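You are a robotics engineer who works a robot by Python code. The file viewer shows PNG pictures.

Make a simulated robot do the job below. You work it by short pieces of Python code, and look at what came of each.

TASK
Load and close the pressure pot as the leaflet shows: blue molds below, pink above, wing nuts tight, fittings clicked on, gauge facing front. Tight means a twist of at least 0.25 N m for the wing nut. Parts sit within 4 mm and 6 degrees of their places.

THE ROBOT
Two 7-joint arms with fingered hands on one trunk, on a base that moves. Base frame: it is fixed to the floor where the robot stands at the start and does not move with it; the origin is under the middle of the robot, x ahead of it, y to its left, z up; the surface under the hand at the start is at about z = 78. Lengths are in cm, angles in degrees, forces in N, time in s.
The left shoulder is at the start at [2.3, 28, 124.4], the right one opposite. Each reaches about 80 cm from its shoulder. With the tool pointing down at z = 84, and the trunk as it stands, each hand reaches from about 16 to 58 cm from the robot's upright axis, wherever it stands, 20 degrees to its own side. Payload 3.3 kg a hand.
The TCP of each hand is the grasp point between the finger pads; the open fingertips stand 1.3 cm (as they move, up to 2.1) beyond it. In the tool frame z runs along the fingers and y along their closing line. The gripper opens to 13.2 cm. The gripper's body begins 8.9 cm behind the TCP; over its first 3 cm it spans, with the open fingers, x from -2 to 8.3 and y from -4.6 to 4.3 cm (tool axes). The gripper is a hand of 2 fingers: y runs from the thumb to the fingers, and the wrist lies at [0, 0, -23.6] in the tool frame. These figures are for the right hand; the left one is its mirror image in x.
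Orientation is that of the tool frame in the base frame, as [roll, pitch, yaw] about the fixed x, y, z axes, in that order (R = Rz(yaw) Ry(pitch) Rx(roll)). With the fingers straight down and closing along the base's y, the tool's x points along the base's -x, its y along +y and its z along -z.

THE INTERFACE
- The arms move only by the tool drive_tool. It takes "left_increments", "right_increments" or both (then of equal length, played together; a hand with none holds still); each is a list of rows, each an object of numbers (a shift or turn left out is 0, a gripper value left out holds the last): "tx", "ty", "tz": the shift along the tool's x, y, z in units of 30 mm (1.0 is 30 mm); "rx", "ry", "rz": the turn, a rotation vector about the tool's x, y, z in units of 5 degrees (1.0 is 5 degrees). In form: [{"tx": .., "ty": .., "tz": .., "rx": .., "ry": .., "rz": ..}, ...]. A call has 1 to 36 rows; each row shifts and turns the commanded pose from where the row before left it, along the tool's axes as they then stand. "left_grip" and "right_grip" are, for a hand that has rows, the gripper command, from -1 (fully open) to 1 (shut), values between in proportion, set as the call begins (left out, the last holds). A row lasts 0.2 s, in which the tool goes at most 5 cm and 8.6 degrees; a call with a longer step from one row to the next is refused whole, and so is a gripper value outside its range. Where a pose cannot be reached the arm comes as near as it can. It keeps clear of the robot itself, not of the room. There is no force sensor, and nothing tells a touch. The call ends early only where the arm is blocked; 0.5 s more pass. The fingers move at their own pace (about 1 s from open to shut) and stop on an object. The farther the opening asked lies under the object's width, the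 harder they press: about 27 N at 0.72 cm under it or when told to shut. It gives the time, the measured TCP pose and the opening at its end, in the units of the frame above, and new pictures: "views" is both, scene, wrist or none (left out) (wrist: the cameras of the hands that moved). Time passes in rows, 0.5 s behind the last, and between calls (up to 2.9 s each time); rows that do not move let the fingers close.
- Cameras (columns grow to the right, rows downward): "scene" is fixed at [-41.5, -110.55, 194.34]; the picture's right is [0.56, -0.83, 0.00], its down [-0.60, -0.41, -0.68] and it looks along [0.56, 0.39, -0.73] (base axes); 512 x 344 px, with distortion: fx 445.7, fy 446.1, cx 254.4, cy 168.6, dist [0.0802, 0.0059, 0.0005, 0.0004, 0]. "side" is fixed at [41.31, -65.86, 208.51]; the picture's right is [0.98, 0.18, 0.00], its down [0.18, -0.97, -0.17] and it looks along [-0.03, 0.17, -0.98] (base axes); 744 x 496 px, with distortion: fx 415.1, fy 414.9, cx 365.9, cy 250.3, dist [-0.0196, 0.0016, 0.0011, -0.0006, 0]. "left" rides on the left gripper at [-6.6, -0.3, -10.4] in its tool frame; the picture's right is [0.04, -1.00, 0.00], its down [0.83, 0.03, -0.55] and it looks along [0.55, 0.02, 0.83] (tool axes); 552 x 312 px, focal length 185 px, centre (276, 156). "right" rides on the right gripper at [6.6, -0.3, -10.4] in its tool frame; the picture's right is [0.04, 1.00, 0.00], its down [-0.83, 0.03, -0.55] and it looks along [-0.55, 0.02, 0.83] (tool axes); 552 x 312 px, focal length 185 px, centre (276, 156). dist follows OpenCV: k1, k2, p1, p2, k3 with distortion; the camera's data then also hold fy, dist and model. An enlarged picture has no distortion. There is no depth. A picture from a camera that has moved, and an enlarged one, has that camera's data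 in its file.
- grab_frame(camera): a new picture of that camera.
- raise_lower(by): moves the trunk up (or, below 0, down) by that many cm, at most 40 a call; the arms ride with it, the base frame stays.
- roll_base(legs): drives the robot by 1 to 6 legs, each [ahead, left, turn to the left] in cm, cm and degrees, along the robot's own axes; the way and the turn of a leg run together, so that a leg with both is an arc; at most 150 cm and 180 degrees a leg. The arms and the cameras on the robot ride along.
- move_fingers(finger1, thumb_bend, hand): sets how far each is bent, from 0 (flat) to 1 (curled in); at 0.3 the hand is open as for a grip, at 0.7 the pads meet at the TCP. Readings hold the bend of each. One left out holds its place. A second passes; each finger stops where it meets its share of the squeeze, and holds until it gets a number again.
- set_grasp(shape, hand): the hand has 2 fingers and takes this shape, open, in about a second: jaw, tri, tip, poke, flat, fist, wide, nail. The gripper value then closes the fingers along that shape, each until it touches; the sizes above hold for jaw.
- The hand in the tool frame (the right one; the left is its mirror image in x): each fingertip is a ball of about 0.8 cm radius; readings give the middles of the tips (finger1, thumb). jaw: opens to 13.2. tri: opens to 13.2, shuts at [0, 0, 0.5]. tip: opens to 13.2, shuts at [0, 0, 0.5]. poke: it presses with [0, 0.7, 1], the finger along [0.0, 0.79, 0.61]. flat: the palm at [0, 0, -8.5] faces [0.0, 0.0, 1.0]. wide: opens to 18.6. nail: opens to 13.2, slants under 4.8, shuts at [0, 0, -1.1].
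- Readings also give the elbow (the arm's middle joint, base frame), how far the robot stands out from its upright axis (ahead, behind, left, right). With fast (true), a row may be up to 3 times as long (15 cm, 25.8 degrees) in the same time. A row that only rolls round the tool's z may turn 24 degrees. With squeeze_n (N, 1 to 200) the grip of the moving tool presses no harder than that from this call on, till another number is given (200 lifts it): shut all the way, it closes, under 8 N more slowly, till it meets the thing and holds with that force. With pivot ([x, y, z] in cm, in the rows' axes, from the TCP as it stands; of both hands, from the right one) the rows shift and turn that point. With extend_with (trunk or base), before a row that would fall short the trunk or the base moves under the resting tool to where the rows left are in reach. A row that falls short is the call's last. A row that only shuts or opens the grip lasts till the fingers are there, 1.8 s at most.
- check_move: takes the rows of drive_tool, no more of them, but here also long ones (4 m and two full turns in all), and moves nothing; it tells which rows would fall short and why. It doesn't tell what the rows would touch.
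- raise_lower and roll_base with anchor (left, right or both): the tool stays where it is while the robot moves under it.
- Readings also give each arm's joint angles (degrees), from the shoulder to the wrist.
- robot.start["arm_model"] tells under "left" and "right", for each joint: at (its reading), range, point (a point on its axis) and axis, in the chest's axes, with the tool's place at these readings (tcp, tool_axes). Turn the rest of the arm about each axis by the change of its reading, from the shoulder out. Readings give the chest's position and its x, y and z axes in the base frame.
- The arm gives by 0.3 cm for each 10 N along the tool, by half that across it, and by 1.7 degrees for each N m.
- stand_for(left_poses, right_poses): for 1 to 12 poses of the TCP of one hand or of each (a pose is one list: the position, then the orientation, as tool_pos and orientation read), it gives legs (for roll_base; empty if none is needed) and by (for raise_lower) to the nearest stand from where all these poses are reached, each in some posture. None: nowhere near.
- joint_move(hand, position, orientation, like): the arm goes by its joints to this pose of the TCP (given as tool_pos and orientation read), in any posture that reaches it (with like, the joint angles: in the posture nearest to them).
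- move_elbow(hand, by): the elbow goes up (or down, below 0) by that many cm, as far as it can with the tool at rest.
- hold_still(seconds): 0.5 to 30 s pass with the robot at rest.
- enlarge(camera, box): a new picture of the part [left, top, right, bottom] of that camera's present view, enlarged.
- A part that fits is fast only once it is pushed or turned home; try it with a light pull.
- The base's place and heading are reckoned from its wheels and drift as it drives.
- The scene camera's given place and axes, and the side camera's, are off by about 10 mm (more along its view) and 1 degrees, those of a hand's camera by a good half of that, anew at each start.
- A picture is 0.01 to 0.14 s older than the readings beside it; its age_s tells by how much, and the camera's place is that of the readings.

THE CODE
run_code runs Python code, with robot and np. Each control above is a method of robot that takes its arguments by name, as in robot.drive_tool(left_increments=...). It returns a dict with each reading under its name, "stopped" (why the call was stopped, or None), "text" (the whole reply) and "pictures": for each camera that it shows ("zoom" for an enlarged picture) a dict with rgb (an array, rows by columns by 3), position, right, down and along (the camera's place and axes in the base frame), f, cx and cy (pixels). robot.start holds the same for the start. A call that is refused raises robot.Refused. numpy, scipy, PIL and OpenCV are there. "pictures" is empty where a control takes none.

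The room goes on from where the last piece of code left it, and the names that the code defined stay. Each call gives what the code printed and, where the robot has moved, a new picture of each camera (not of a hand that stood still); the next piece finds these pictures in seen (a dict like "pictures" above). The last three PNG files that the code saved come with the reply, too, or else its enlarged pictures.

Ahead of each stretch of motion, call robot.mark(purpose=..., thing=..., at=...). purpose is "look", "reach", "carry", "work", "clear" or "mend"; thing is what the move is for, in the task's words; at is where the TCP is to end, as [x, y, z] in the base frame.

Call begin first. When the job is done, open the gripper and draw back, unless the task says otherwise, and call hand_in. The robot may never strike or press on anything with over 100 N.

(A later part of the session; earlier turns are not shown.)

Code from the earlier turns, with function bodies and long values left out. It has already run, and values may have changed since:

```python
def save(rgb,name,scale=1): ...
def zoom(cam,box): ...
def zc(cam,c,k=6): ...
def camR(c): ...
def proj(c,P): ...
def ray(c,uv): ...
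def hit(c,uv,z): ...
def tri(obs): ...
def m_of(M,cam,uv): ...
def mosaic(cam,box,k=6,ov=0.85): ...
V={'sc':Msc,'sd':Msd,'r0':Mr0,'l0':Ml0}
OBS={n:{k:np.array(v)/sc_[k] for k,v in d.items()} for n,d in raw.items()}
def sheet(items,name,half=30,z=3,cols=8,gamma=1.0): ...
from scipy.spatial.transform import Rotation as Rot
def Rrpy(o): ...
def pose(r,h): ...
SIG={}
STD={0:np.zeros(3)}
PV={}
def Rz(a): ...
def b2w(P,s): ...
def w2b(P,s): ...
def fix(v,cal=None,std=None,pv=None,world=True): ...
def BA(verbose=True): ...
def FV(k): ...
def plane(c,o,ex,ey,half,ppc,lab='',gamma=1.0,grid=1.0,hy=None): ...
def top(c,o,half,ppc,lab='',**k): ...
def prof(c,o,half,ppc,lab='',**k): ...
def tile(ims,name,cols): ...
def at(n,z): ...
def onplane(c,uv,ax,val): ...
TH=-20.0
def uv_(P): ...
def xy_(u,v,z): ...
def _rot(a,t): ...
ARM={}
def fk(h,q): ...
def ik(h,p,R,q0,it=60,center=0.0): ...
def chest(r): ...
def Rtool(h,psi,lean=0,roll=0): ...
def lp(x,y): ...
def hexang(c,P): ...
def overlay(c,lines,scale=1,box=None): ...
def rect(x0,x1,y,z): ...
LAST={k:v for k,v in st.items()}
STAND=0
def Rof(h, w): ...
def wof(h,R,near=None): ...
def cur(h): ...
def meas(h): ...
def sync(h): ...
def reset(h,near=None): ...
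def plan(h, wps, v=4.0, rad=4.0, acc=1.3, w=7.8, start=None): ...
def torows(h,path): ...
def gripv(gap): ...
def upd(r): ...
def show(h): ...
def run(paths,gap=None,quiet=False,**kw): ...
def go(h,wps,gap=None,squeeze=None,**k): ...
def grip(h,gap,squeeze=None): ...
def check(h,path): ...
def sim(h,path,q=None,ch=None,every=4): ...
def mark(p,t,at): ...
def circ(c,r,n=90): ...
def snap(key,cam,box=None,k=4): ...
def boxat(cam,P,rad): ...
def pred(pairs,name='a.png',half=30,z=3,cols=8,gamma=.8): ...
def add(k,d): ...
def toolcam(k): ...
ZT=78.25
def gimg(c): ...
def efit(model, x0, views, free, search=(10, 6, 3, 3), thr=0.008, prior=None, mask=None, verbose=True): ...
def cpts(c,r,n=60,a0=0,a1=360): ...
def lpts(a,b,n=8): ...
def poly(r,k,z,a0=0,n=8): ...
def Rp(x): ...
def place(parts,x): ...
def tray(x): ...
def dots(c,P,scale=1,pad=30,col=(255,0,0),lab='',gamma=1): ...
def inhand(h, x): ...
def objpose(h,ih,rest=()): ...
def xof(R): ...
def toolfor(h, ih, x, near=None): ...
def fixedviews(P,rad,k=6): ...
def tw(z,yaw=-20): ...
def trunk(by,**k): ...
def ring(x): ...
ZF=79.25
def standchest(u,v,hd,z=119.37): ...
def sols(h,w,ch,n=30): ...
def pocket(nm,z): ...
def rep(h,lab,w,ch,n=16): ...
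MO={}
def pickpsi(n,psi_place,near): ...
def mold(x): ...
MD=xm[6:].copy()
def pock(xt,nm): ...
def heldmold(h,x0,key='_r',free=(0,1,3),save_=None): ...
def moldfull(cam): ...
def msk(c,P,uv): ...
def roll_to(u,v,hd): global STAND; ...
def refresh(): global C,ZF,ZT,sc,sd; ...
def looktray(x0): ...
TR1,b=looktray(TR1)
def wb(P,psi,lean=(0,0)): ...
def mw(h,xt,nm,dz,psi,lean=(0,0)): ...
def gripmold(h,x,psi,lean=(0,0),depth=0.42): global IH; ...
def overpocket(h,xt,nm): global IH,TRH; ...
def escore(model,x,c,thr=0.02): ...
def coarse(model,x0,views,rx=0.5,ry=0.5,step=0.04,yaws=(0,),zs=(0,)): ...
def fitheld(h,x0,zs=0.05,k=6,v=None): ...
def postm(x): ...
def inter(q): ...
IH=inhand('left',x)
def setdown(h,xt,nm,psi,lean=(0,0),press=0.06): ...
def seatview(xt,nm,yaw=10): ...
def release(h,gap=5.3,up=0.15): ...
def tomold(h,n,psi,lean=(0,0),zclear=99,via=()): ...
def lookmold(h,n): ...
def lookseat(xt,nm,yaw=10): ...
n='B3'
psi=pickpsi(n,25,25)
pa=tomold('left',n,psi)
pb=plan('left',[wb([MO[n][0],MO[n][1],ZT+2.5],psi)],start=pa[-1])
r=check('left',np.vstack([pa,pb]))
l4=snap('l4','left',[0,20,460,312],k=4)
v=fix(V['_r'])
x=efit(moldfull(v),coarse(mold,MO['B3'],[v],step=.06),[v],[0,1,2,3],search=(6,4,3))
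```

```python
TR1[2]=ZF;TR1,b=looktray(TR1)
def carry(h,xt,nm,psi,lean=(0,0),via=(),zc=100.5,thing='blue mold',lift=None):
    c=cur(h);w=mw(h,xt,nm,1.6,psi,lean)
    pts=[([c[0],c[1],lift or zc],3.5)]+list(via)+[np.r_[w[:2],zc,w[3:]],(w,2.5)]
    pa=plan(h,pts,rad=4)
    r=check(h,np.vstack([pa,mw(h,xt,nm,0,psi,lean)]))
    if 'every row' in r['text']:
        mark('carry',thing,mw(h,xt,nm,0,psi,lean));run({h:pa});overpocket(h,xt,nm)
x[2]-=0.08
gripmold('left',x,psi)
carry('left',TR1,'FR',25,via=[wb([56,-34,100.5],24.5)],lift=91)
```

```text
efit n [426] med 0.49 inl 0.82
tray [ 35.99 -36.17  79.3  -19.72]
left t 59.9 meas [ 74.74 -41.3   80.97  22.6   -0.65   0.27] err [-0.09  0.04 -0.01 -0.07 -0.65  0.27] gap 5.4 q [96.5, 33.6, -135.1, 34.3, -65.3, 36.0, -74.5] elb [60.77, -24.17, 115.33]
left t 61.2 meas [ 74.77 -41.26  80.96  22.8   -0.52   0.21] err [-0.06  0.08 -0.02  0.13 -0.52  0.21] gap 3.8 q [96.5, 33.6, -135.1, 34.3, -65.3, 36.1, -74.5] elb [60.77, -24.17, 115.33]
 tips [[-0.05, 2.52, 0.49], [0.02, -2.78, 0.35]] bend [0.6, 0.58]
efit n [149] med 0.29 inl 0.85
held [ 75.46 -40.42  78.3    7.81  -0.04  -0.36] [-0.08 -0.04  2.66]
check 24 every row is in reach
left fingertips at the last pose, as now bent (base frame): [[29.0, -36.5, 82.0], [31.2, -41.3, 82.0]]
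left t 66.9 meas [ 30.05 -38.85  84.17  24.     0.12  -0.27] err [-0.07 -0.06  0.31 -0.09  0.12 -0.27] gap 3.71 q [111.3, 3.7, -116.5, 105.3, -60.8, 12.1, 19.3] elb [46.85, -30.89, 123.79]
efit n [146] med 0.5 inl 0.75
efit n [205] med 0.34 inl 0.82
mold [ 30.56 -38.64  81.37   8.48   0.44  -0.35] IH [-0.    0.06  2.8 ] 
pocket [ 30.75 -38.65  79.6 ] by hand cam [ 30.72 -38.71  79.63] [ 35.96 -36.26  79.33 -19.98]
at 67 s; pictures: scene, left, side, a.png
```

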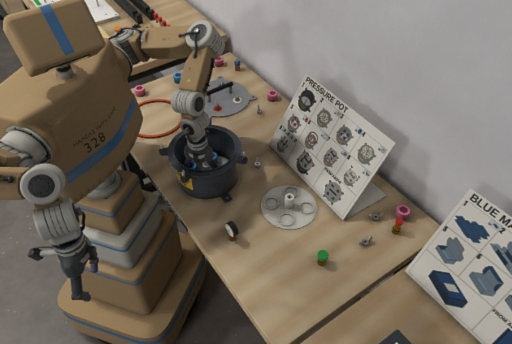

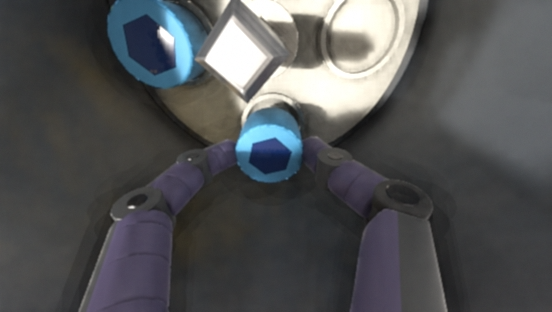

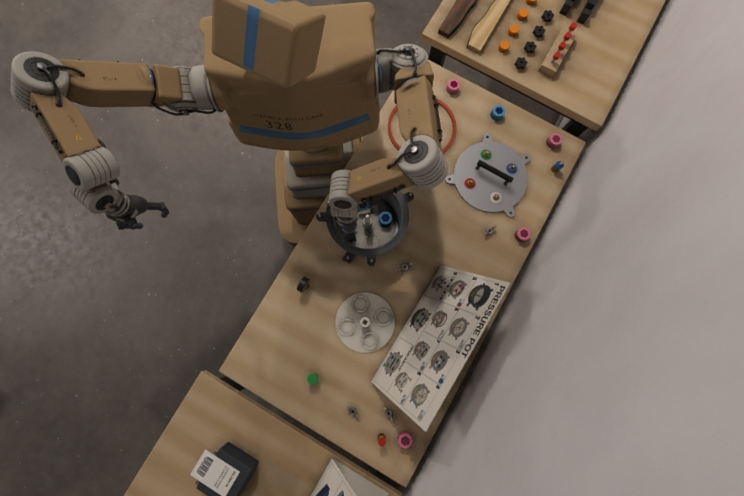

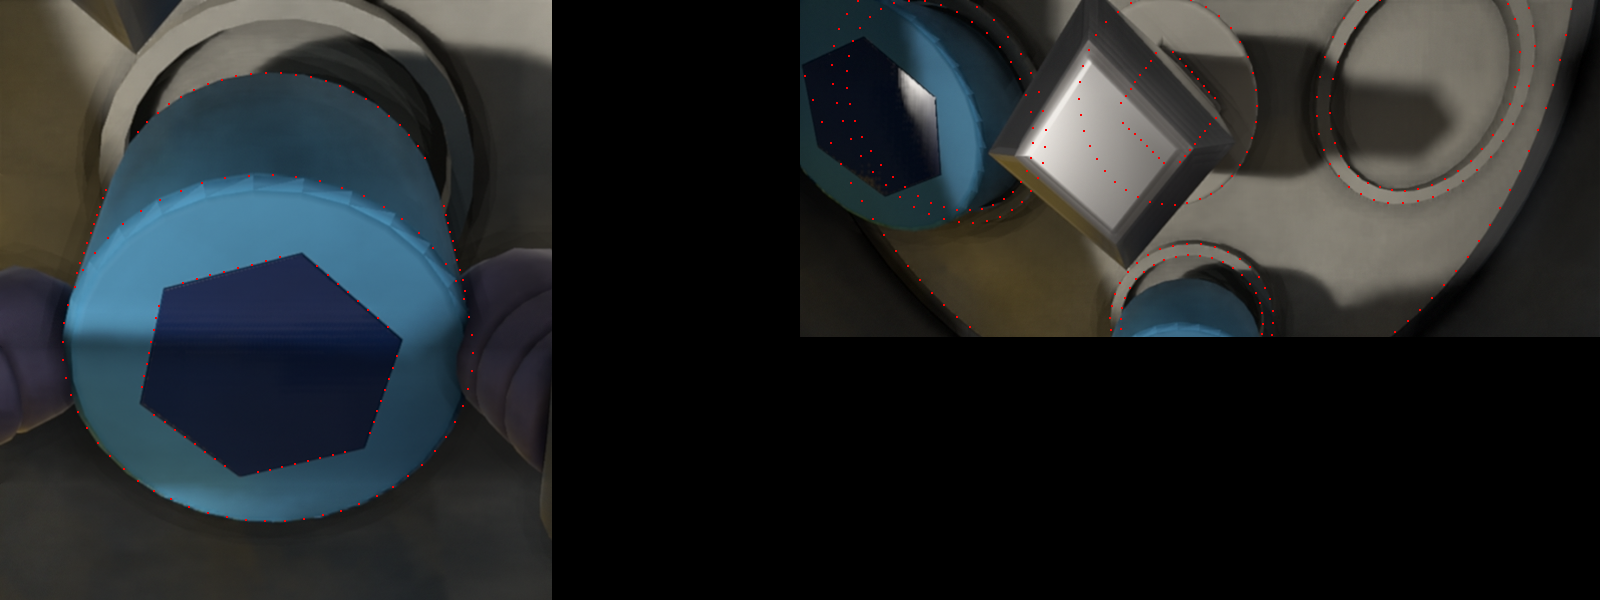

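```python
setdown('left',TRH,'FR',25)
def seatfit(h,xt,nm):
    x,v=fitheld(h,objpose(h,IH),0.02);print('hand cam',x[:6].round(2))
    P=pock(xt,nm);b=snap('_sd','side',boxat('side',P+[0,0,2],3),6);xx=np.r_[P,x[3],0,0,MD]
    tile([dots(v,np.vstack([moldfull(v)(x)[0],cpts(pock(TRH,nm)+[0,0,.4],2.18)[0]]),650,pad=60,gamma=.6),dots(b,np.vstack([mold(xx)[0],cpts(P+[0,0,.4],2.49)[0]]),600,gamma=.6)],'a.png',2)
seatfit('left',TR1,'FR')
```

```text
left t 67.6 meas [ 30.3  -38.91  83.01  24.1    0.12  -0.27] err [ 0.1  -0.   -0.04  0.01  0.12 -0.27] gap 3.71 q [109.7, 3.5, -117.6, 104.2, -60.2, 10.9, 18.4] elb [46.76, -30.96, 122.87]
xy err [0.1  0.01]
left t 68.3 meas [ 30.17 -38.83  82.43  24.1    0.08  -0.18] err [ 0.03  0.08  0.02  0.01  0.08 -0.18] gap 3.75 q [109.0, 3.2, -117.9, 103.9, -60.0, 10.1, 18.4] elb [46.95, -31.19, 122.29]
now [ 30.68 -38.62  79.63] pocket [ 30.72 -38.71  79.63]
efit n [145] med 0.44 inl 0.74
hand cam [ 30.69 -38.77  79.8    8.43   0.57   0.09]
at 68 s; pictures: scene, left, side, a.png
```

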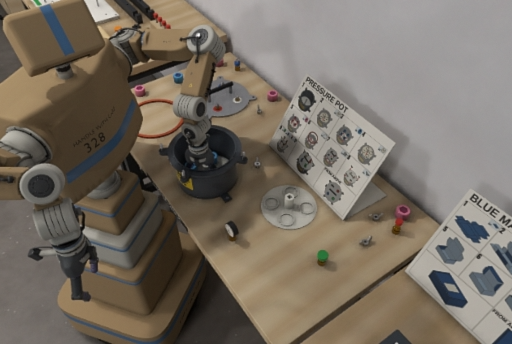

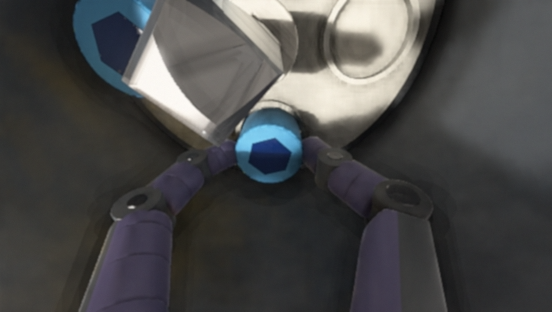

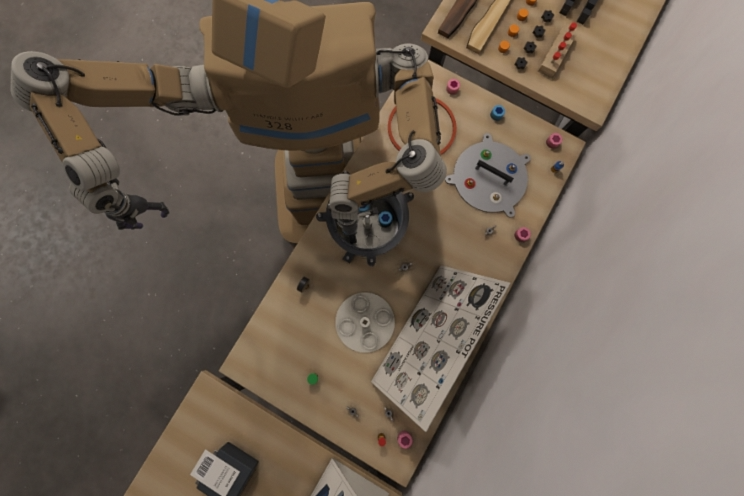

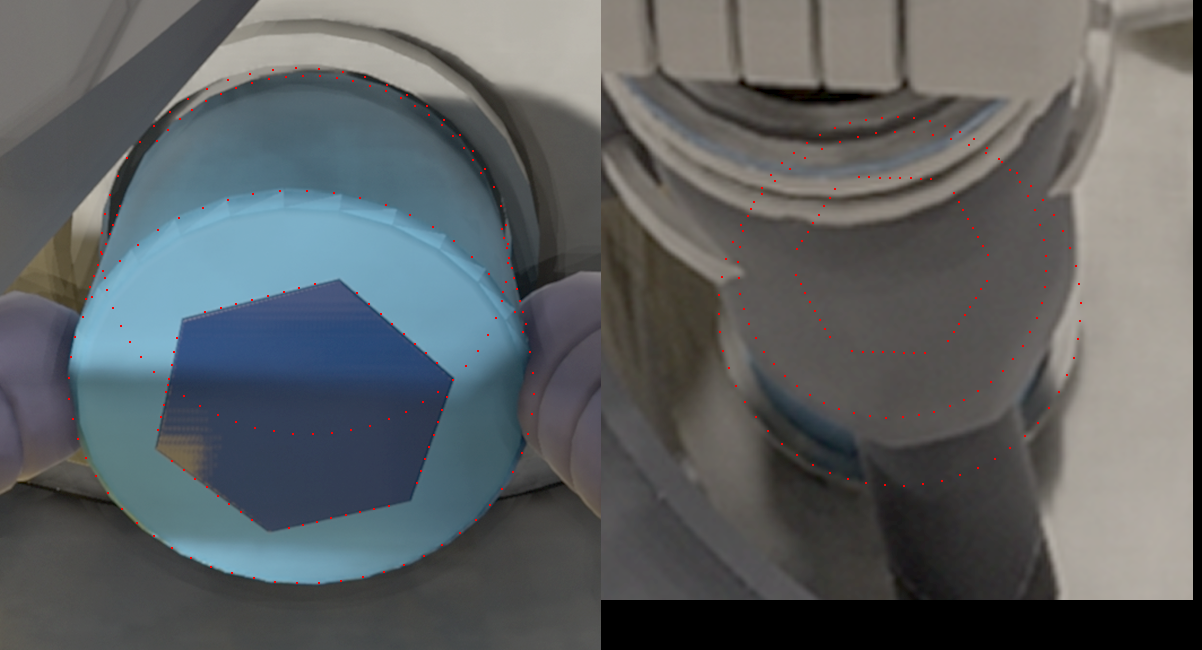

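```python
n='B1';psi=pickpsi(n,115,85);print(psi)
pa=tomold('left',n,psi,via=[wb([48,-30,99],45)])
pb=plan('left',[wb([MO[n][0],MO[n][1],ZT+2.5],psi)],start=pa[-1])
r=check('left',np.vstack([pa,pb]));q=sim('left',np.vstack([pa,pb]))
if 'every row' in r['text']:
    mark('clear','blue mold',np.r_[cur('left')[:2],99]);release('left')
    mark('reach','blue mold',pb[-1]);run({'left':tomold('left',n,psi,via=[wb([48,-30,99],45)])})
    x,v=lookmold('left',n);tile(lookseat(TR1,'FR')+[dots(v,moldfull(v)(x)[0],480,pad=60)],'a.png',3)
```

```text
113.90320996660708
check 29 left hand would fall short: row 12, 13, 14, 15, 16, 17, 20, 21, 22, 23 (row 12: joint 4 at its end (1 is at the shoulder); short by 1.6 cm and 2.0 degrees; another posture of the arm reaches the last pose; with extend_with the robot looks for a place from which the rows are in reach)
left fingertips at the last pose, as now bent (base frame): [[70.4, 8.0, 80.1], [75.2, 10.1, 80.2]]
0 [ 30.1 -38.9  83.3  24.1   0.    0. ] [ 110.    3. -117.  103.  -60.   11.   18.] 0.01 elbow [ 47. -31. 123.]
4 [ 30.2 -38.9  95.6  24.1   0.    0. ] [ 126.    7. -108.  105.  -68.   29.   18.] 0.0 elbow [ 47. -27. 131.]
8 [ 42.8 -32.8  99.   38.6   0.    0. ] [ 134.   34. -109.  125.  -74.   31.   23.] 0.0 elbow [ 59. -19. 132.]
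11 [ 47.3 -22.9  99.   55.1   0.    0. ] [ 134.   52. -100.  138.  -84.   39.   35.] 2.9 elbow [ 65. -13. 128.]
12 [ 48.2 -19.1  98.7  61.1   0.    0. ] [ 137.   57. -104.  138.  -84.   43.   34.] 5.38 elbow [ 66. -11. 128.]
13 [ 50.6 -15.9  97.9  66.8   0.    0. ] [ 152.   65. -124.  138.  -84.   44.   27.] 6.36 elbow [ 67.  -5. 127.]
14 [ 53.2 -13.   97.1  72.2   0.    0. ] [ 170.   64. -147.  138.  -84.   41.   25.] 6.38 elbow [ 66.  -2. 129.]
15 [ 55.8 -10.1  96.3  77.6   0.    0. ] [ 170.   61. -147.  138.  -84.   44.   32.] 8.54 elbow [ 66.  -3. 130.]
16 [58.4 -7.2 95.5 83.   0.   0. ] [ 170.   58. -147.  138.  -84.   45.   38.] 11.66 elbow [ 65.  -3. 131.]
17 [61.  -4.3 94.7 88.5  0.   0. ] [ 170.   56. -147.  138.  -84.   46.   43.] 15.13 elbow [ 64.  -3. 132.]
18 [63.5 -1.3 93.9 93.9  0.   0. ] [ 170.   55. -147.  138.  -84.   46.   49.] 18.77 elbow [ 64.  -4. 133.]
19 [66.1  1.6 93.1 99.3  0.   0. ] [ 170.   53. -147.  138.  -84.   47.   55.] 22.5 elbow [ 63.  -4. 133.]
20 [ 68.7   4.5  92.2 104.7   0.    0. ] [ 170.   51. -147.  138.  -84.   47.   60.] 26.28 elbow [ 63.  -4. 134.]
21 [ 71.3   7.4  91.3 110.    0.    0. ] [ 170.   50. -147.  138.  -84.   48.   65.] 30.07 elbow [ 63.  -4. 134.]
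22 [ 72.6   8.8  88.9 112.8   0.    0. ] [ 170.   51. -147.  138.  -84.   47.   68.] 32.74 elbow [ 63.  -4. 134.]
23 [ 72.7   9.   86.3 113.    0.    0. ] [ 170.   54. -147.  138.  -84.   46.   68.] 33.91 elbow [ 64.  -4. 133.]
24 [ 72.7   9.   84.2 113.    0.    0. ] [ 170.   55. -147.  138.  -84.   45.   68.] 34.87 elbow [ 64.  -4. 132.]
25 [ 72.7   9.   83.3 113.    0.    0. ] [ 170.   56. -147.  138.  -84.   44.   68.] 35.29 elbow [ 64.  -3. 132.]
26 [ 72.7   9.   82.7 113.    0.    0. ] [ 170.   57. -147.  138.  -84.   44.   68.] 35.59 elbow [ 65.  -3. 132.]
27 [ 72.7   9.   81.4 113.    0.    0. ] [ 170.   58. -147.  138.  -84.   44.   68.] 36.22 elbow [ 65.  -3. 131.]
28 [ 72.7   9.   80.8 113.    0.    0. ] [ 170.   58. -147.  138.  -84.   43.   68.] 36.54 elbow [ 65.  -3. 131.]
at 68 s; pictures: scene, side
```

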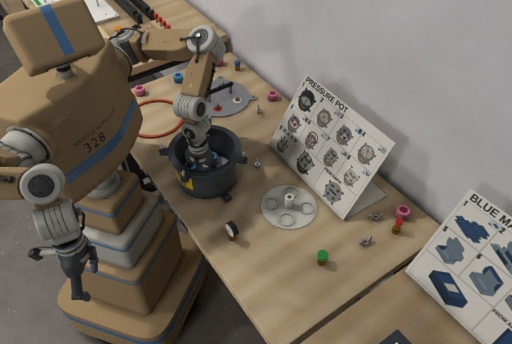

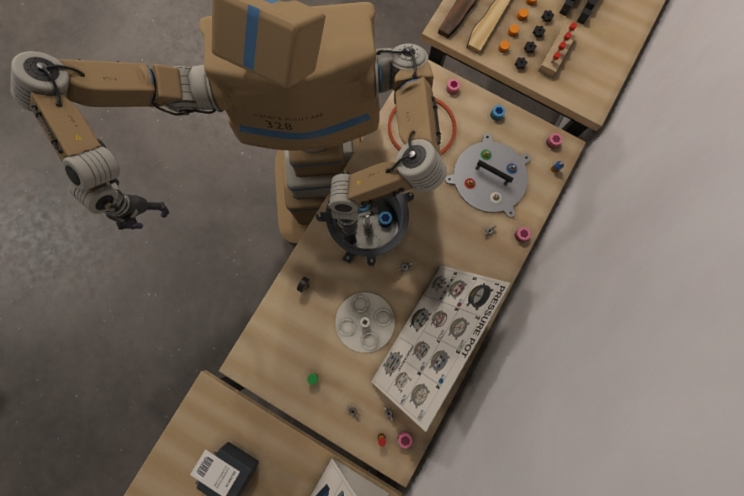

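```python
def shoulder(h): cp,cR=chest(LAST);return cp+cR@ARM[h]['pt'][1]
def arc(h,a,b,n=3,bulge=0):
    s=shoulder(h)[:2];a=np.array(a,float);b=np.array(b,float);da,db=a[:2]-s,b[:2]-s
    ra,rb=np.linalg.norm(da),np.linalg.norm(db);ta=np.arctan2(da[1],da[0]);tb=ta+(np.arctan2(db[1],db[0])-ta+np.pi)%(2*np.pi)-np.pi
    out=[]
    for t in np.arange(1,n+1)/(n+1):
        q=a+(b-a)*t;r=ra+(rb-ra)*t+bulge*np.sin(np.pi*t);th=ta+(tb-ta)*t;q[:2]=s+r*np.array([np.cos(th),np.sin(th)]);out.append(q)
    return out
print(shoulder('left'))
def tomold(h,n,psi,lean=(0,0),zclear=99,bulge=0):
    M=MO[n];c=cur(h);R=Rof(h,np.r_[psi-STD[STAND][2],lean])
    w=wb([M[0],M[1],ZT+5.0],psi,lean);w[:2]-=R[:2,2]*0.5
    hi=w.copy();hi[2]=91;c2=c.copy();c2[2]=zclear
    via=arc(h,c2,hi,3,bulge);via[0][2]=zclear;via[1][2]=max(via[1][2],zclear-2)
    return plan(h,[([c[0],c[1],c[2]+3],1.5),c2]+via+[hi,(w,2.5)],rad=6)
for bl in(0,4):
    pa=tomold('left',n,psi,bulge=bl);pb=plan('left',[wb([MO[n][0],MO[n][1],ZT+2.5],psi)],start=pa[-1])
    r=check('left',np.vstack([pa,pb]))
q=sim('left',np.vstack([pa,pb]),every=3)
```

```text
[ 40.31144   -3.577974 115.290128]
check 32 left hand would fall short: row 16, 17, 18, 19, 20, 21, 22, 23, 24, 25, 26 (row 16: joint 3, 5 at its end (1 is at the shoulder); short by 1.7 cm and 2.0 degrees; another posture of the arm reaches the last pose; with extend_with the robot looks for a place from which the rows are in reach)
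left fingertips at the last pose, as now bent (base frame): [[70.4, 8.0, 80.1], [75.2, 10.1, 80.2]]
check 33 left hand would fall short: row 17, 18, 19, 20, 21, 22, 23, 24, 25, 26, 27 (row 17: joint 3, 5 at its end (1 is at the shoulder); short by 2.1 cm and 2.0 degrees; another posture of the arm reaches the last pose; with extend_with the robot looks for a place from which the rows are in reach)
left fingertips at the last pose, as now bent (base frame): [[70.4, 8.0, 80.1], [75.2, 10.1, 80.2]]
0 [ 30.1 -38.9  83.3  24.1   0.    0. ] [ 110.    3. -117.  103.  -60.   11.   18.] 0.01 elbow [ 47. -31. 123.]
3 [ 30.1 -38.9  91.4  24.1   0.    0. ] [ 120.    6. -111.  106.  -65.   22.   19.] 0.0 elbow [ 47. -29. 128.]
6 [ 36.6 -39.6  99.   31.    0.    0. ] [ 131.   16. -111.  104.  -71.   33.   13.] 0.0 elbow [ 51. -25. 132.]
9 [ 48.4 -40.6  99.   43.6   0.    0. ] [ 132.   28. -121.   98.  -75.   33.    3.] 0.0 elbow [ 57. -21. 131.]
12 [ 59.2 -36.4  98.1  56.2   0.    0. ] [ 136.   44. -130.   98.  -79.   29.   -3.] 0.0 elbow [ 63. -16. 130.]
15 [ 68.9 -29.8  96.9  68.5   0.    0. ] [ 145.   57. -143.   94.  -84.   25.  -11.] 0.0 elbow [ 66.  -9. 128.]
16 [ 71.1 -26.6  96.2  72.7   0.    0. ] [ 149.   62. -147.   95.  -84.   22.  -10.] 1.23 elbow [ 67.  -7. 127.]
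17 [ 72.6 -23.1  95.5  76.8   0.    0. ] [ 146.   66. -147.   93.  -84.   19.  -10.] 3.93 elbow [ 68.  -6. 125.]
18 [ 74.1 -19.5  94.8  80.8   0.    0. ] [ 141.   63. -147.   85.  -84.   22.  -12.] 6.83 elbow [ 68.  -8. 125.]
19 [ 75.6 -15.9  94.1  84.8   0.    0. ] [ 170.   72. -147.   93.  -84.   16.   -8.] 20.85 elbow [ 68.  -1. 125.]
20 [ 76.6 -12.2  93.4  89.    0.    0. ] [ 170.   74. -147.   84.  -84.   15.  -13.] 24.38 elbow [ 68.  -1. 124.]
21 [76.8 -8.3 92.8 93.4  0.   0. ] [ 170.   82. -147.   88.  -84.    7.  -10.] 25.3 elbow [ 69.   0. 120.]
22 [76.1 -4.4 92.4 97.8  0.   0. ] [ 170.   75. -147.   80.  -84.   16.  -10.] 31.27 elbow [ 68.  -1. 124.]
23 [ 75.2  -0.6  92.  102.1   0.    0. ] [ 170.   78. -147.   93.  -84.   11.    4.] 33.42 elbow [ 69.  -0. 122.]
24 [ 74.2   3.2  91.6 106.4   0.    0. ] [ 170.   50. -147.  144.  -84.   42.   67.] 26.78 elbow [ 63.  -4. 134.]
25 [ 73.2   6.9  91.1 110.6   0.    0. ] [ 170.   50. -147.  144.  -84.   46.   71.] 28.94 elbow [ 63.  -4. 134.]
26 [ 72.7   8.8  88.8 112.8   0.    0. ] [ 170.   51. -147.  144.  -84.   46.   73.] 30.86 elbow [ 63.  -4. 134.]
27 [ 72.7   9.   86.3 113.    0.    0. ] [ 170.   53. -147.  144.  -84.   46.   73.] 31.95 elbow [ 64.  -4. 133.]
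28 [ 72.7   9.   84.2 113.    0.    0. ] [ 170.   55. -147.  144.  -84.   45.   73.] 32.89 elbow [ 64.  -4. 132.]
29 [ 72.7   9.   83.3 113.    0.    0. ] [ 170.   55. -147.  144.  -84.   44.   73.] 33.31 elbow [ 64.  -4. 132.]
30 [ 72.7   9.   82.7 113.    0.    0. ] [ 170.   56. -147.  144.  -84.   44.   73.] 33.61 elbow [ 64.  -3. 132.]
31 [ 72.7   9.   81.4 113.    0.    0. ] [ 170.   57. -147.  144.  -84.   43.   73.] 34.25 elbow [ 65.  -3. 132.]
32 [ 72.7   9.   80.8 113.    0.    0. ] [ 170.   57. -147.  144.  -84.   43.   73.] 34.57 elbow [ 65.  -3. 131.]
at 68 s; pictures: scene, side
```

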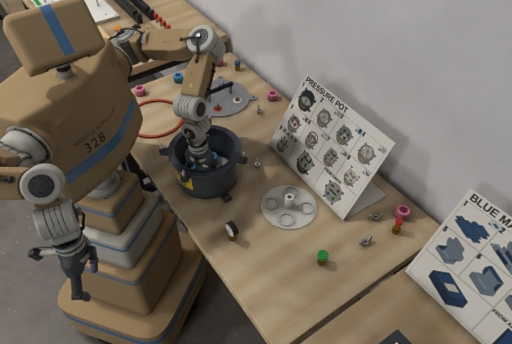

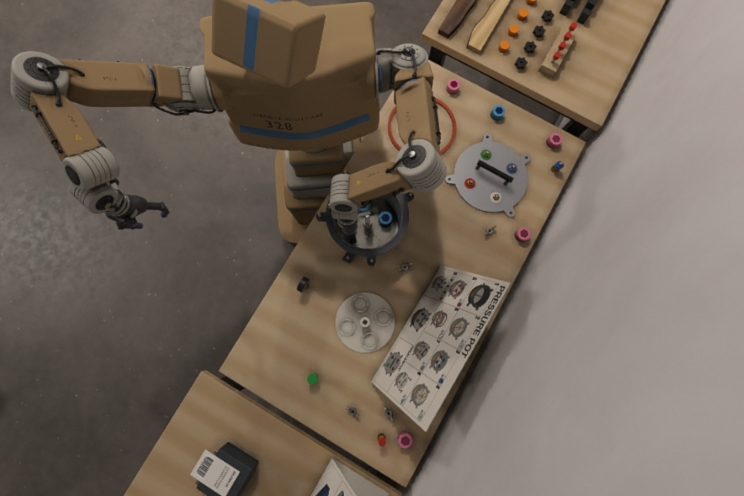

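```python
def swing(h,psi,zs,rr,bl=0):
    M=MO[n];c=cur(h);w=wb([M[0],M[1],ZT+5.0],psi);hi=w.copy();hi[2]=zs;c2=c.copy();c2[2]=98
    a=wb([50,-39,98],40);b=wb(np.r_[shoulder(h)[:2]+rr*np.array([np.cos(np.radians(-55)),np.sin(np.radians(-55))]),zs],55)
    return plan(h,[([c[0],c[1],c[2]+3],1.5),c2,a,b]+arc(h,b,hi,3,bl)+[hi,(w,2.5)],rad=6)
for zs,rr,bl in((88,40,0),(86.5,42,3),(88,36,0)):
    pa=swing('left',psi,zs,rr,bl);pb=plan('left',[wb([MO[n][0],MO[n][1],ZT+2.5],psi)],start=pa[-1])
    r=check('left',np.vstack([pa,pb]))
    if zs<87: q=sim('left',np.vstack([pa,pb]),every=3)
```

```text
check 32 left hand would fall short: row 19, 20, 21, 22, 23, 24, 25, 26, 27 (row 19: joint 3, 5 at its end (1 is at the shoulder); short by 2.8 cm and 3.0 degrees; another posture of the arm reaches the last pose; with extend_with the robot looks for a place from which the rows are in reach)
left fingertips at the last pose, as now bent (base frame): [[70.4, 8.0, 80.1], [75.2, 10.1, 80.2]]
check 33 left hand would fall short: row 21, 22, 23, 24, 25, 26, 27, 28 (row 21: joint 3, 5 at its end (1 is at the shoulder); short by 3.3 cm and 3.0 degrees; another posture of the arm reaches the last pose; with extend_with the robot looks for a place from which the rows are in reach)
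left fingertips at the last pose, as now bent (base frame): [[70.4, 8.0, 80.1], [75.2, 10.1, 80.2]]
0 [ 30.1 -38.9  83.3  24.1   0.    0. ] [ 110.    3. -117.  103.  -60.   11.   18.] 0.01 elbow [ 47. -31. 123.]
3 [ 30.1 -38.9  91.6  24.1   0.    0. ] [ 121.    6. -111.  106.  -65.   23.   19.] 0.0 elbow [ 47. -29. 128.]
6 [ 37.7 -39.1  98.   30.    0.    0. ] [ 130.   18. -112.  107.  -71.   31.   12.] 0.0 elbow [ 53. -24. 132.]
9 [ 49.5 -39.3  96.9  39.5   0.    0. ] [ 131.   32. -122.  103.  -74.   29.    0.] 0.0 elbow [ 59. -21. 130.]
12 [ 59.3 -38.9  90.2  49.3   0.    0. ] [ 124.   42. -131.   94.  -69.   22.   -8.] 0.0 elbow [ 63. -19. 126.]
15 [ 68.9 -34.   86.5  61.2   0.    0. ] [ 123.   54. -138.   87.  -68.   19.  -15.] 0.0 elbow [ 66. -14. 123.]
18 [ 76.2 -24.7  86.5  73.8   0.    0. ] [ 134.   71. -145.   85.  -76.   14.  -21.] 0.01 elbow [ 69.  -6. 121.]
20 [ 79.  -17.2  86.5  82.2   0.    0. ] [ 138.   78. -147.   77.  -83.   11.  -28.] 2.03 elbow [ 69.  -3. 119.]
21 [ 79.5 -13.3  86.5  86.5   0.    0. ] [ 170.   81. -147.   75.  -83.   10.  -27.] 24.94 elbow [ 69.   0. 121.]
22 [79.5 -9.3 86.5 90.8  0.   0. ] [ 170.   78. -147.   70.  -83.   14.  -28.] 29.18 elbow [ 69.  -0. 122.]
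23 [79.1 -5.4 86.5 95.1  0.   0. ] [ 170.   80. -147.   64.  -83.   15.  -31.] 31.63 elbow [ 69.   0. 121.]
24 [78.1 -1.5 86.5 99.6  0.   0. ] [ 170.   83. -147.   62.  -83.   12.  -31.] 32.72 elbow [ 69.   1. 120.]
25 [ 76.5   2.1  86.5 104.1   0.    0. ] [ 170.   76. -147.   55.  -83.   24.  -31.] 41.08 elbow [ 68.  -0. 123.]
26 [ 74.6   5.6  86.5 108.6   0.    0. ] [ 170.   79. -147.   62.  -83.   20.  -24.] 42.37 elbow [ 69.   0. 122.]
27 [ 72.9   8.6  86.2 112.5   0.    0. ] [ 170.   78. -147.   69.  -83.   21.  -13.] 45.81 elbow [ 69.  -0. 122.]
28 [ 72.7   9.   84.2 113.    0.    0. ] [ 170.   78. -147.   63.  -83.   26.  -20.] 48.05 elbow [ 69.  -0. 122.]
29 [ 72.7   9.   83.3 113.    0.    0. ] [ 170.   83. -147.   69.  -83.   18.  -17.] 45.53 elbow [ 69.   1. 120.]
30 [ 72.7   9.   82.7 113.    0.    0. ] [ 170.   76. -147.   62.  -83.   28.  -21.] 49.89 elbow [ 68.  -0. 123.]
31 [ 72.7   9.   81.4 113.    0.    0. ] [ 170.   82. -147.   63.  -83.   25.  -27.] 47.7 elbow [ 69.   0. 120.]
32 [ 72.7   9.   80.8 113.    0.    0. ] [ 170.   84. -147.   48.  -83.   55.  -55.] 56.72 elbow [ 69.   1. 119.]
check 31 left hand would fall short: row 18, 19, 20, 21, 22, 23, 24, 25, 26 (row 18: joint 3, 5 at its end (1 is at the shoulder); short by 3.0 cm and 4.0 degrees; another posture of the arm reaches the last pose; with extend_with the robot looks for a place from which the rows are in reach)
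left fingertips at the last pose, as now bent (base frame): [[70.4, 8.0, 80.1], [75.2, 10.1, 80.2]]
at 68 s; pictures: scene, side
```

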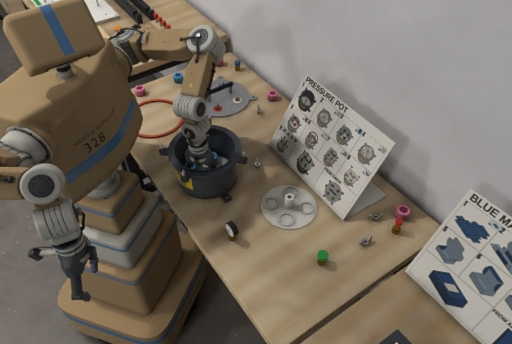

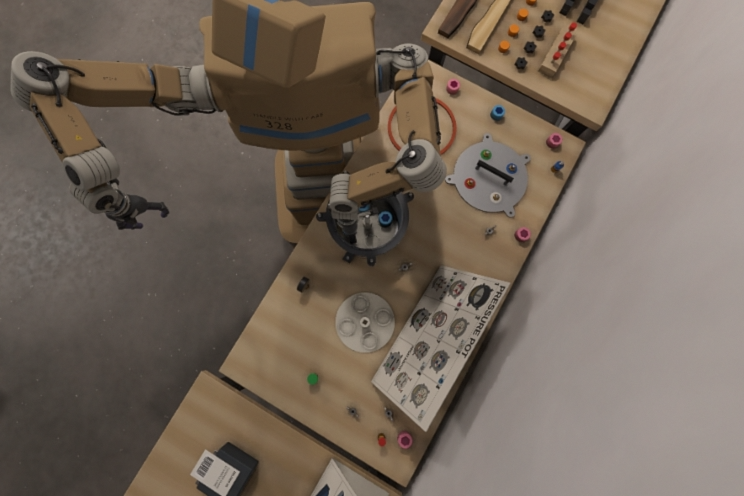

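```python
def famIK(h,p,R,seeds,lo,hi):
    m=ARM[h];L0,H0=m['lo'].copy(),m['hi'].copy();m['lo']=np.maximum(L0+2,lo);m['hi']=np.minimum(H0-2,hi);m['lo'][6]=-720;m['hi'][6]=720;best=None
    try:
        for s_ in seeds:
            q,e=ik(h,p,R,np.clip(s_,m['lo'],m['hi']),it=40)
            if e<0.1: best=q;break
    finally: m['lo'],m['hi']=L0,H0
    return best
def wmap(h,dz,seeds,lo,hi,lean=0):
    sg=1 if h=='left' else -1;sh=ARM[h]['pt'][1];print(h,'dz',dz,'lean',lean,' rows: radius; cols: direction outward -60..120 by 15')
    for r in(20,25,30,35,40,45,48,51,54,57,60):
        row=''
        for a in range(-60,121,15):
            d=np.array([np.cos(np.radians(a)),sg*np.sin(np.radians(a))])
            q=famIK(h,sh+np.r_[r*d,dz],Rof(h,np.r_[sg*(a+90),-d*lean]),seeds,lo,hi);row+=' #' if q is not None else ' .'
        print('%3d'%r,row)
big=np.full(7,999.)
sA=[[105,10,-118,100,-65,10,0],[120,55,-130,80,-72,15,0],[95,30,-135,35,-65,36,0],[135,40,-110,120,-78,30,0]]
loA=np.r_[60,-99,-999,-999,-999,-999,-999];hiA=np.r_[999,84,-60,999,999,999,999]
for dz in(-34,-16): wmap('left',dz,sA,loA,hiA)
wmap('left',-34,sA,loA,hiA,lean=12)
sF=[[-30,130,20,100,-60,30,0],[-60,140,30,100,-45,10,0],[-40,101,-15,54,-42,37,0],[-10,120,0,100,-70,30,0]]
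loF=np.r_[-999,92,-70,-999,-999,-999,-999];hiF=np.r_[30,999,70,999,999,999,999]
for dz in(-34,-16): wmap('right',dz,sF,loF,hiF)
```

```text
left dz -34 lean 0  rows: radius; cols: direction outward -60..120 by 15
 20  . . . . . . . . . . . . .
 25  # # # # # # # . . . . . .
 30  # # # # # # # . . . . . .
 35  # # # # # # # # . . . . .
 40  . # # # # # # # . . . . .
 45  . # # # # # # # # . . . .
 48  . . # # # # # # # . . . .
 51  . . . # # # # # # # . . .
 54  . . . . . . . . . . . . .
 57  . . . . . . . . . . . . .
 60  . . . . . . . . . . . . .
left dz -16 lean 0  rows: radius; cols: direction outward -60..120 by 15
 20  . . . . . . . . . . . . .
 25  # # # # # # . . . . . . .
 30  # # # # # # . . . . . . .
 35  # # # # # # . . . . . . .
 40  # # # # # # # . . . . . .
 45  . # # # # # . . . . . . .
 48  . . # # # # . . . . . . .
 51  . . . . . . . . . . . . .
 54  . . . . . . . . . . . . .
 57  . . . . . . . . . . . . .
 60  . . . . . . . . . . . . .
left dz -34 lean 12  rows: radius; cols: direction outward -60..120 by 15
 20  . . . . . . . . . . . . .
 25  . . . . . . . . . . . . .
 30  # # # # # # # . . . . . .
 35  # # # # # # # . . . . . .
 40  # # # # # # # # . . . . .
 45  . # # # # # # # . . . . .
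 48  . # # # # # # # . . . . .
 51  . # # # # # # # # . . . .
 54  . . # # # # # # # . . . .
 57  . . . # # # # # # # . . .
 60  . . . . . . . . . . . . .
right dz -34 lean 0  rows: radius; cols: direction outward -60..120 by 15
 20  . . . . . . . . . . . . .
 25  . . . . # # # # # # . . .
 30  . . . . . # # # # # . . .
 35  . . . . . # # # # # . . .
 40  . . . . . # # # # # . . .
 45  . . . . . . # # # # . . .
 48  . . . . . . . # # # . . .
 51  . . . . . . . . # # . . .
 54  . . . . . . . . . . # . .
 57  . . . . . . . . . . . . .
 60  . . . . . . . . . . . . .
right dz -16 lean 0  rows: radius; cols: direction outward -60..120 by 15
 20  . . . . . . . . . . . . .
 25  . . . . # # # # # . . . .
 30  . . . . # # # # # . . . .
 35  . . . . # # # # # # . . .
 40  . . . . . # # # # # # . .
 45  . . . . . . # # # # # . .
 48  . . . . . . . # # # # . .
 51  . . . . . . . # # # # . .
 54  . . . . . . . # # # # . .
 57  . . . . . . . . . . . . .
 60  . . . . . . . . . . . . .
at 68 s; pictures: none, as the robot has not moved
```

```python
sG=sA+[[60,70,-75,90,-75,5,0],[10,70,-30,90,-75,5,0],[-40,60,20,90,-70,5,0],[30,50,-40,70,-70,0,0]]
loG=np.r_[-99,-99,-999,-999,-999,-999,-999];hiG=np.r_[999,86,60,999,0,999,999]
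for dz in(-38,-44): wmap('left',dz,sG,loG,hiG)
def simc(h,path,q=None,ch=None,every=3,center=0.05):
    cp,cR=ch or chest(LAST);q=np.array(LAST[h+'_joint angles'] if q is None else q,float);worst=0
    for i,w_ in enumerate(path):
        q0=q;q,e=ik(h,cR.T@(w_[:3]-cp),cR.T@Rof(h,w_[3:]),q,it=16,center=center);worst=max(worst,e)
        if every and (i%every==0 or i==len(path)-1): print(i,w_.round(1),q.round(0),round(e,2),'elbow',(cp+cR@fk(h,q)[2][3]).round(0))
    return q,worst
cp,cR=chest(LAST);ch2=(cp+[0,0,9]-cR[:,0]*.4,Rz(-75.1)@Rot.from_euler('y',1,degrees=True).as_matrix())
pa=swing('left',psi,86.5,40,0);pb=plan('left',[wb([MO[n][0],MO[n][1],ZT+2.5],psi)],start=pa[-1])
simc('left',np.vstack([pa,pb]),ch=ch2,every=2)
```

```text
left dz -38 lean 0  rows: radius; cols: direction outward -60..120 by 15
 20  # # # # # # # # . . . . .
 25  # # # # # # # # . . . . .
 30  # # # # # # # # # . . . .
 35  # # # # # # # # # . . . .
 40  . # # # # # # # # . . . .
 45  . # # # # # # # # # . . .
 48  . . # # # # # # # # # . .
 51  . . . # # # # # # # # # .
 54  . . . . . . . . . # # # .
 57  . . . . . . . . . . . . .
 60  . . . . . . . . . . . . .
left dz -44 lean 0  rows: radius; cols: direction outward -60..120 by 15
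 20  # # # # # # # # # # . . .
 25  # # # # # # # # # # . . .
 30  # # # # # # # # # # # . .
 35  # # # # # # # # # # # . .
 40  . # # # # # # # # # # . .
 45  . . # # # # # # # # # . .
 48  . . # # # # # # # # # # #
 51  . . # . . . . # # # # # #
 54  . . . . . . . . . . . . .
 57  . . . . . . . . . . . . .
 60  . . . . . . . . . . . . .
0 [ 30.1 -38.9  83.3  24.1   0.    0. ] [  95.    0. -123.   93.  -57.    2.   12.] 0.0 elbow [ 46. -32. 125.]
2 [ 30.1 -38.9  87.6  24.1   0.    0. ] [  98.    3. -116.   98.  -63.    4.   13.] 0.0 elbow [ 47. -32. 127.]
4 [ 30.7 -38.9  95.3  24.5   0.    0. ] [ 109.    6. -111.  103.  -68.   13.   16.] 0.0 elbow [ 48. -30. 132.]
6 [ 37.5 -39.1  98.   29.8   0.    0. ] [ 114.   18. -114.  107.  -68.   17.   13.] 0.0 elbow [ 53. -27. 135.]
8 [ 45.4 -39.3  97.9  36.    0.    0. ] [ 116.   29. -118.  106.  -69.   17.    6.] 0.0 elbow [ 58. -24. 134.]
10 [ 52.7 -38.8  95.1  42.7   0.    0. ] [ 112.   38. -122.  101.  -69.   13.   -2.] 0.0 elbow [ 62. -22. 132.]
12 [ 58.6 -37.8  90.1  49.4   0.    0. ] [ 104.   45. -122.   93.  -67.    8.   -9.] 0.0 elbow [ 64. -20. 128.]
14 [ 64.7 -34.4  86.7  57.6   0.    0. ] [  98.   54. -120.   87.  -66.    5.  -14.] 0.0 elbow [ 67. -16. 125.]
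16 [ 69.8 -28.5  86.5  66.4   0.    0. ] [  96.   67. -116.   89.  -69.    2.  -17.] 0.0 elbow [ 69. -10. 124.]
18 [ 73.5 -21.5  86.5  75.4   0.    0. ] [  94.   81. -112.   92.  -71.   -0.  -19.] 0.0 elbow [ 69.  -3. 124.]
20 [ 75.8 -14.   86.5  84.5   0.    0. ] [  89.   94. -107.   95.  -72.   -1.  -20.] 0.0 elbow [ 69.   4. 123.]
22 [76.3 -6.1 86.5 93.9  0.   0. ] [  82.  107. -103.   98.  -68.   -1.  -20.] 0.0 elbow [ 66.  10. 125.]
24 [ 75.1   1.6  86.5 103.5   0.    0. ] [  75.  119. -104.  103.  -61.    1.  -18.] 0.0 elbow [ 63.  15. 127.]
26 [ 72.8   8.6  86.2 112.5   0.    0. ] [  71.  129. -110.  105.  -53.    3.  -18.] 0.0 elbow [ 60.  18. 129.]
28 [ 72.7   9.   83.3 113.    0.    0. ] [  72.  126. -118.  102.  -46.    2.  -18.] 0.0 elbow [ 61.  17. 128.]
30 [ 72.7   9.   81.4 113.    0.    0. ] [  73.  123. -123.  100.  -41.    2.  -17.] 0.0 elbow [ 62.  17. 127.]
31 [ 72.7   9.   80.8 113.    0.    0. ] [  73.  122. -125.   99.  -39.    2.  -17.] 0.0 elbow [ 62.  16. 127.]
at 68 s; pictures: none, as the robot has not moved
```

```python
mark('clear','blue mold',np.r_[cur('left')[:2],98]);release('left')
c=cur('left');go('left',[([c[0],c[1],85],1.5),[c[0],c[1],88.7]],v=2.5)
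trunk(9);show('left')
def swing2(h,psi,zs,rr,bl=0):
    M=MO[n];c=cur(h);w=wb([M[0],M[1],ZT+5.0],psi);hi=w.copy();hi[2]=zs
    a=wb([50,-39,97.5],40);b=wb(np.r_[shoulder(h)[:2]+rr*np.array([np.cos(np.radians(-55)),np.sin(np.radians(-55))]),zs],55)
    return plan(h,[a,b]+arc(h,b,hi,3,bl)+[hi,(w,2.5)],rad=6)
pa=swing2('left',psi,87.5,40);pb=plan('left',[wb([MO[n][0],MO[n][1],ZT+2.5],psi)],start=pa[-1])
r=check('left',np.vstack([pa,pb]))
```

```text
left t 71.2 meas [ 30.13 -39.02  88.65  24.2    0.12  -0.27] err [-0.01 -0.11 -0.05  0.11  0.12 -0.27] gap 5.37 q [117.6, 5.2, -113.3, 106.6, -62.9, 18.5, 19.8] elb [47.16, -29.7, 127.01]
chest [12.66, -8.77, 124.32] [0.2569, -0.9663, -0.018] [-52.5, 23.6]
left t 72.8 meas [ 30.19 -38.86  97.56  24.    -0.08   0.18] err [0. 0. 0. 0. 0. 0.] gap 5.37 q [102.3, 7.9, -95.8, 102.2, -83.4, 9.9, 13.5] elb [48.76, -30.21, 129.8]
check 28 every row is in reach
left fingertips at the last pose, as now bent (base frame): [[69.3, 7.8, 80.3], [75.8, 10.5, 80.4]]
at 73 s; pictures: scene, right, left, side
```

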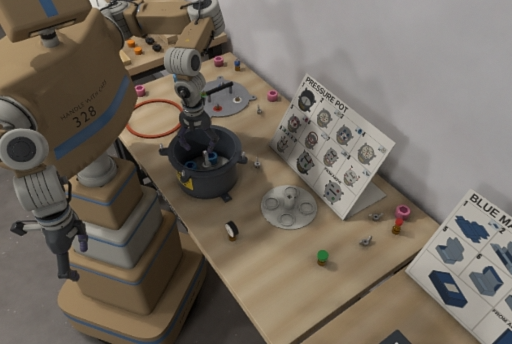

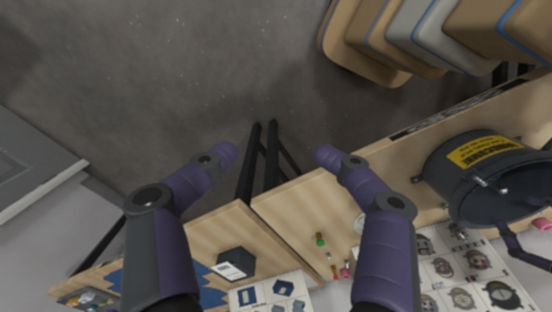

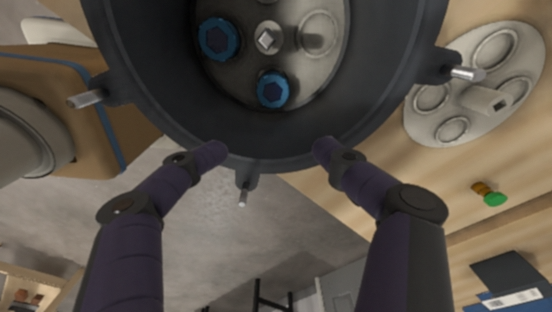

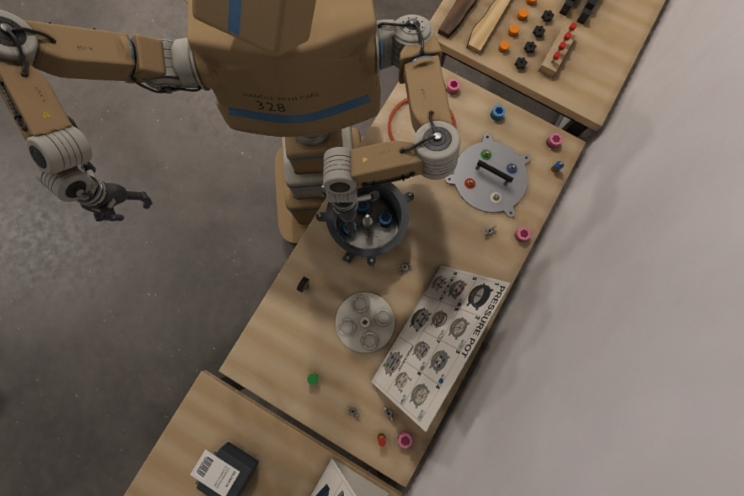

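```python
l5=snap('l5','left',[40,0,552,240],k=4)
pred([('l5',['SFL','SFR','SBR','post','T1','Fg'])],name='b.png',half=60,z=2,cols=6)
mark('reach','blue mold',pb[-1]);run({'left':pa})
x,v=lookmold('left',n);tile(lookseat(TR1,'FR')+[dots(v,moldfull(v)(x)[0],480,pad=60)],'a.png',3)
```

```text
left t 78.9 meas [ 72.38   9.03  83.25 113.4    0.28   0.12] err [-0.32  0.07 -0.04  0.41  0.28  0.12] gap 5.37 q [88.2, 130.6, -118.2, 100.1, -60.1, -3.2, -23.3] elb [58.61, 19.48, 124.08]
efit n [151] med 0.27 inl 0.8
seen [72.42  9.69 78.47  8.97] known [72.48  9.78 78.26  8.9 ]
efit n [108] med 0.26 inl 0.88
seat FR [-0.08 -0.05] hex 28.4
at 79 s; pictures: scene, left, side, b.png, a.png
```

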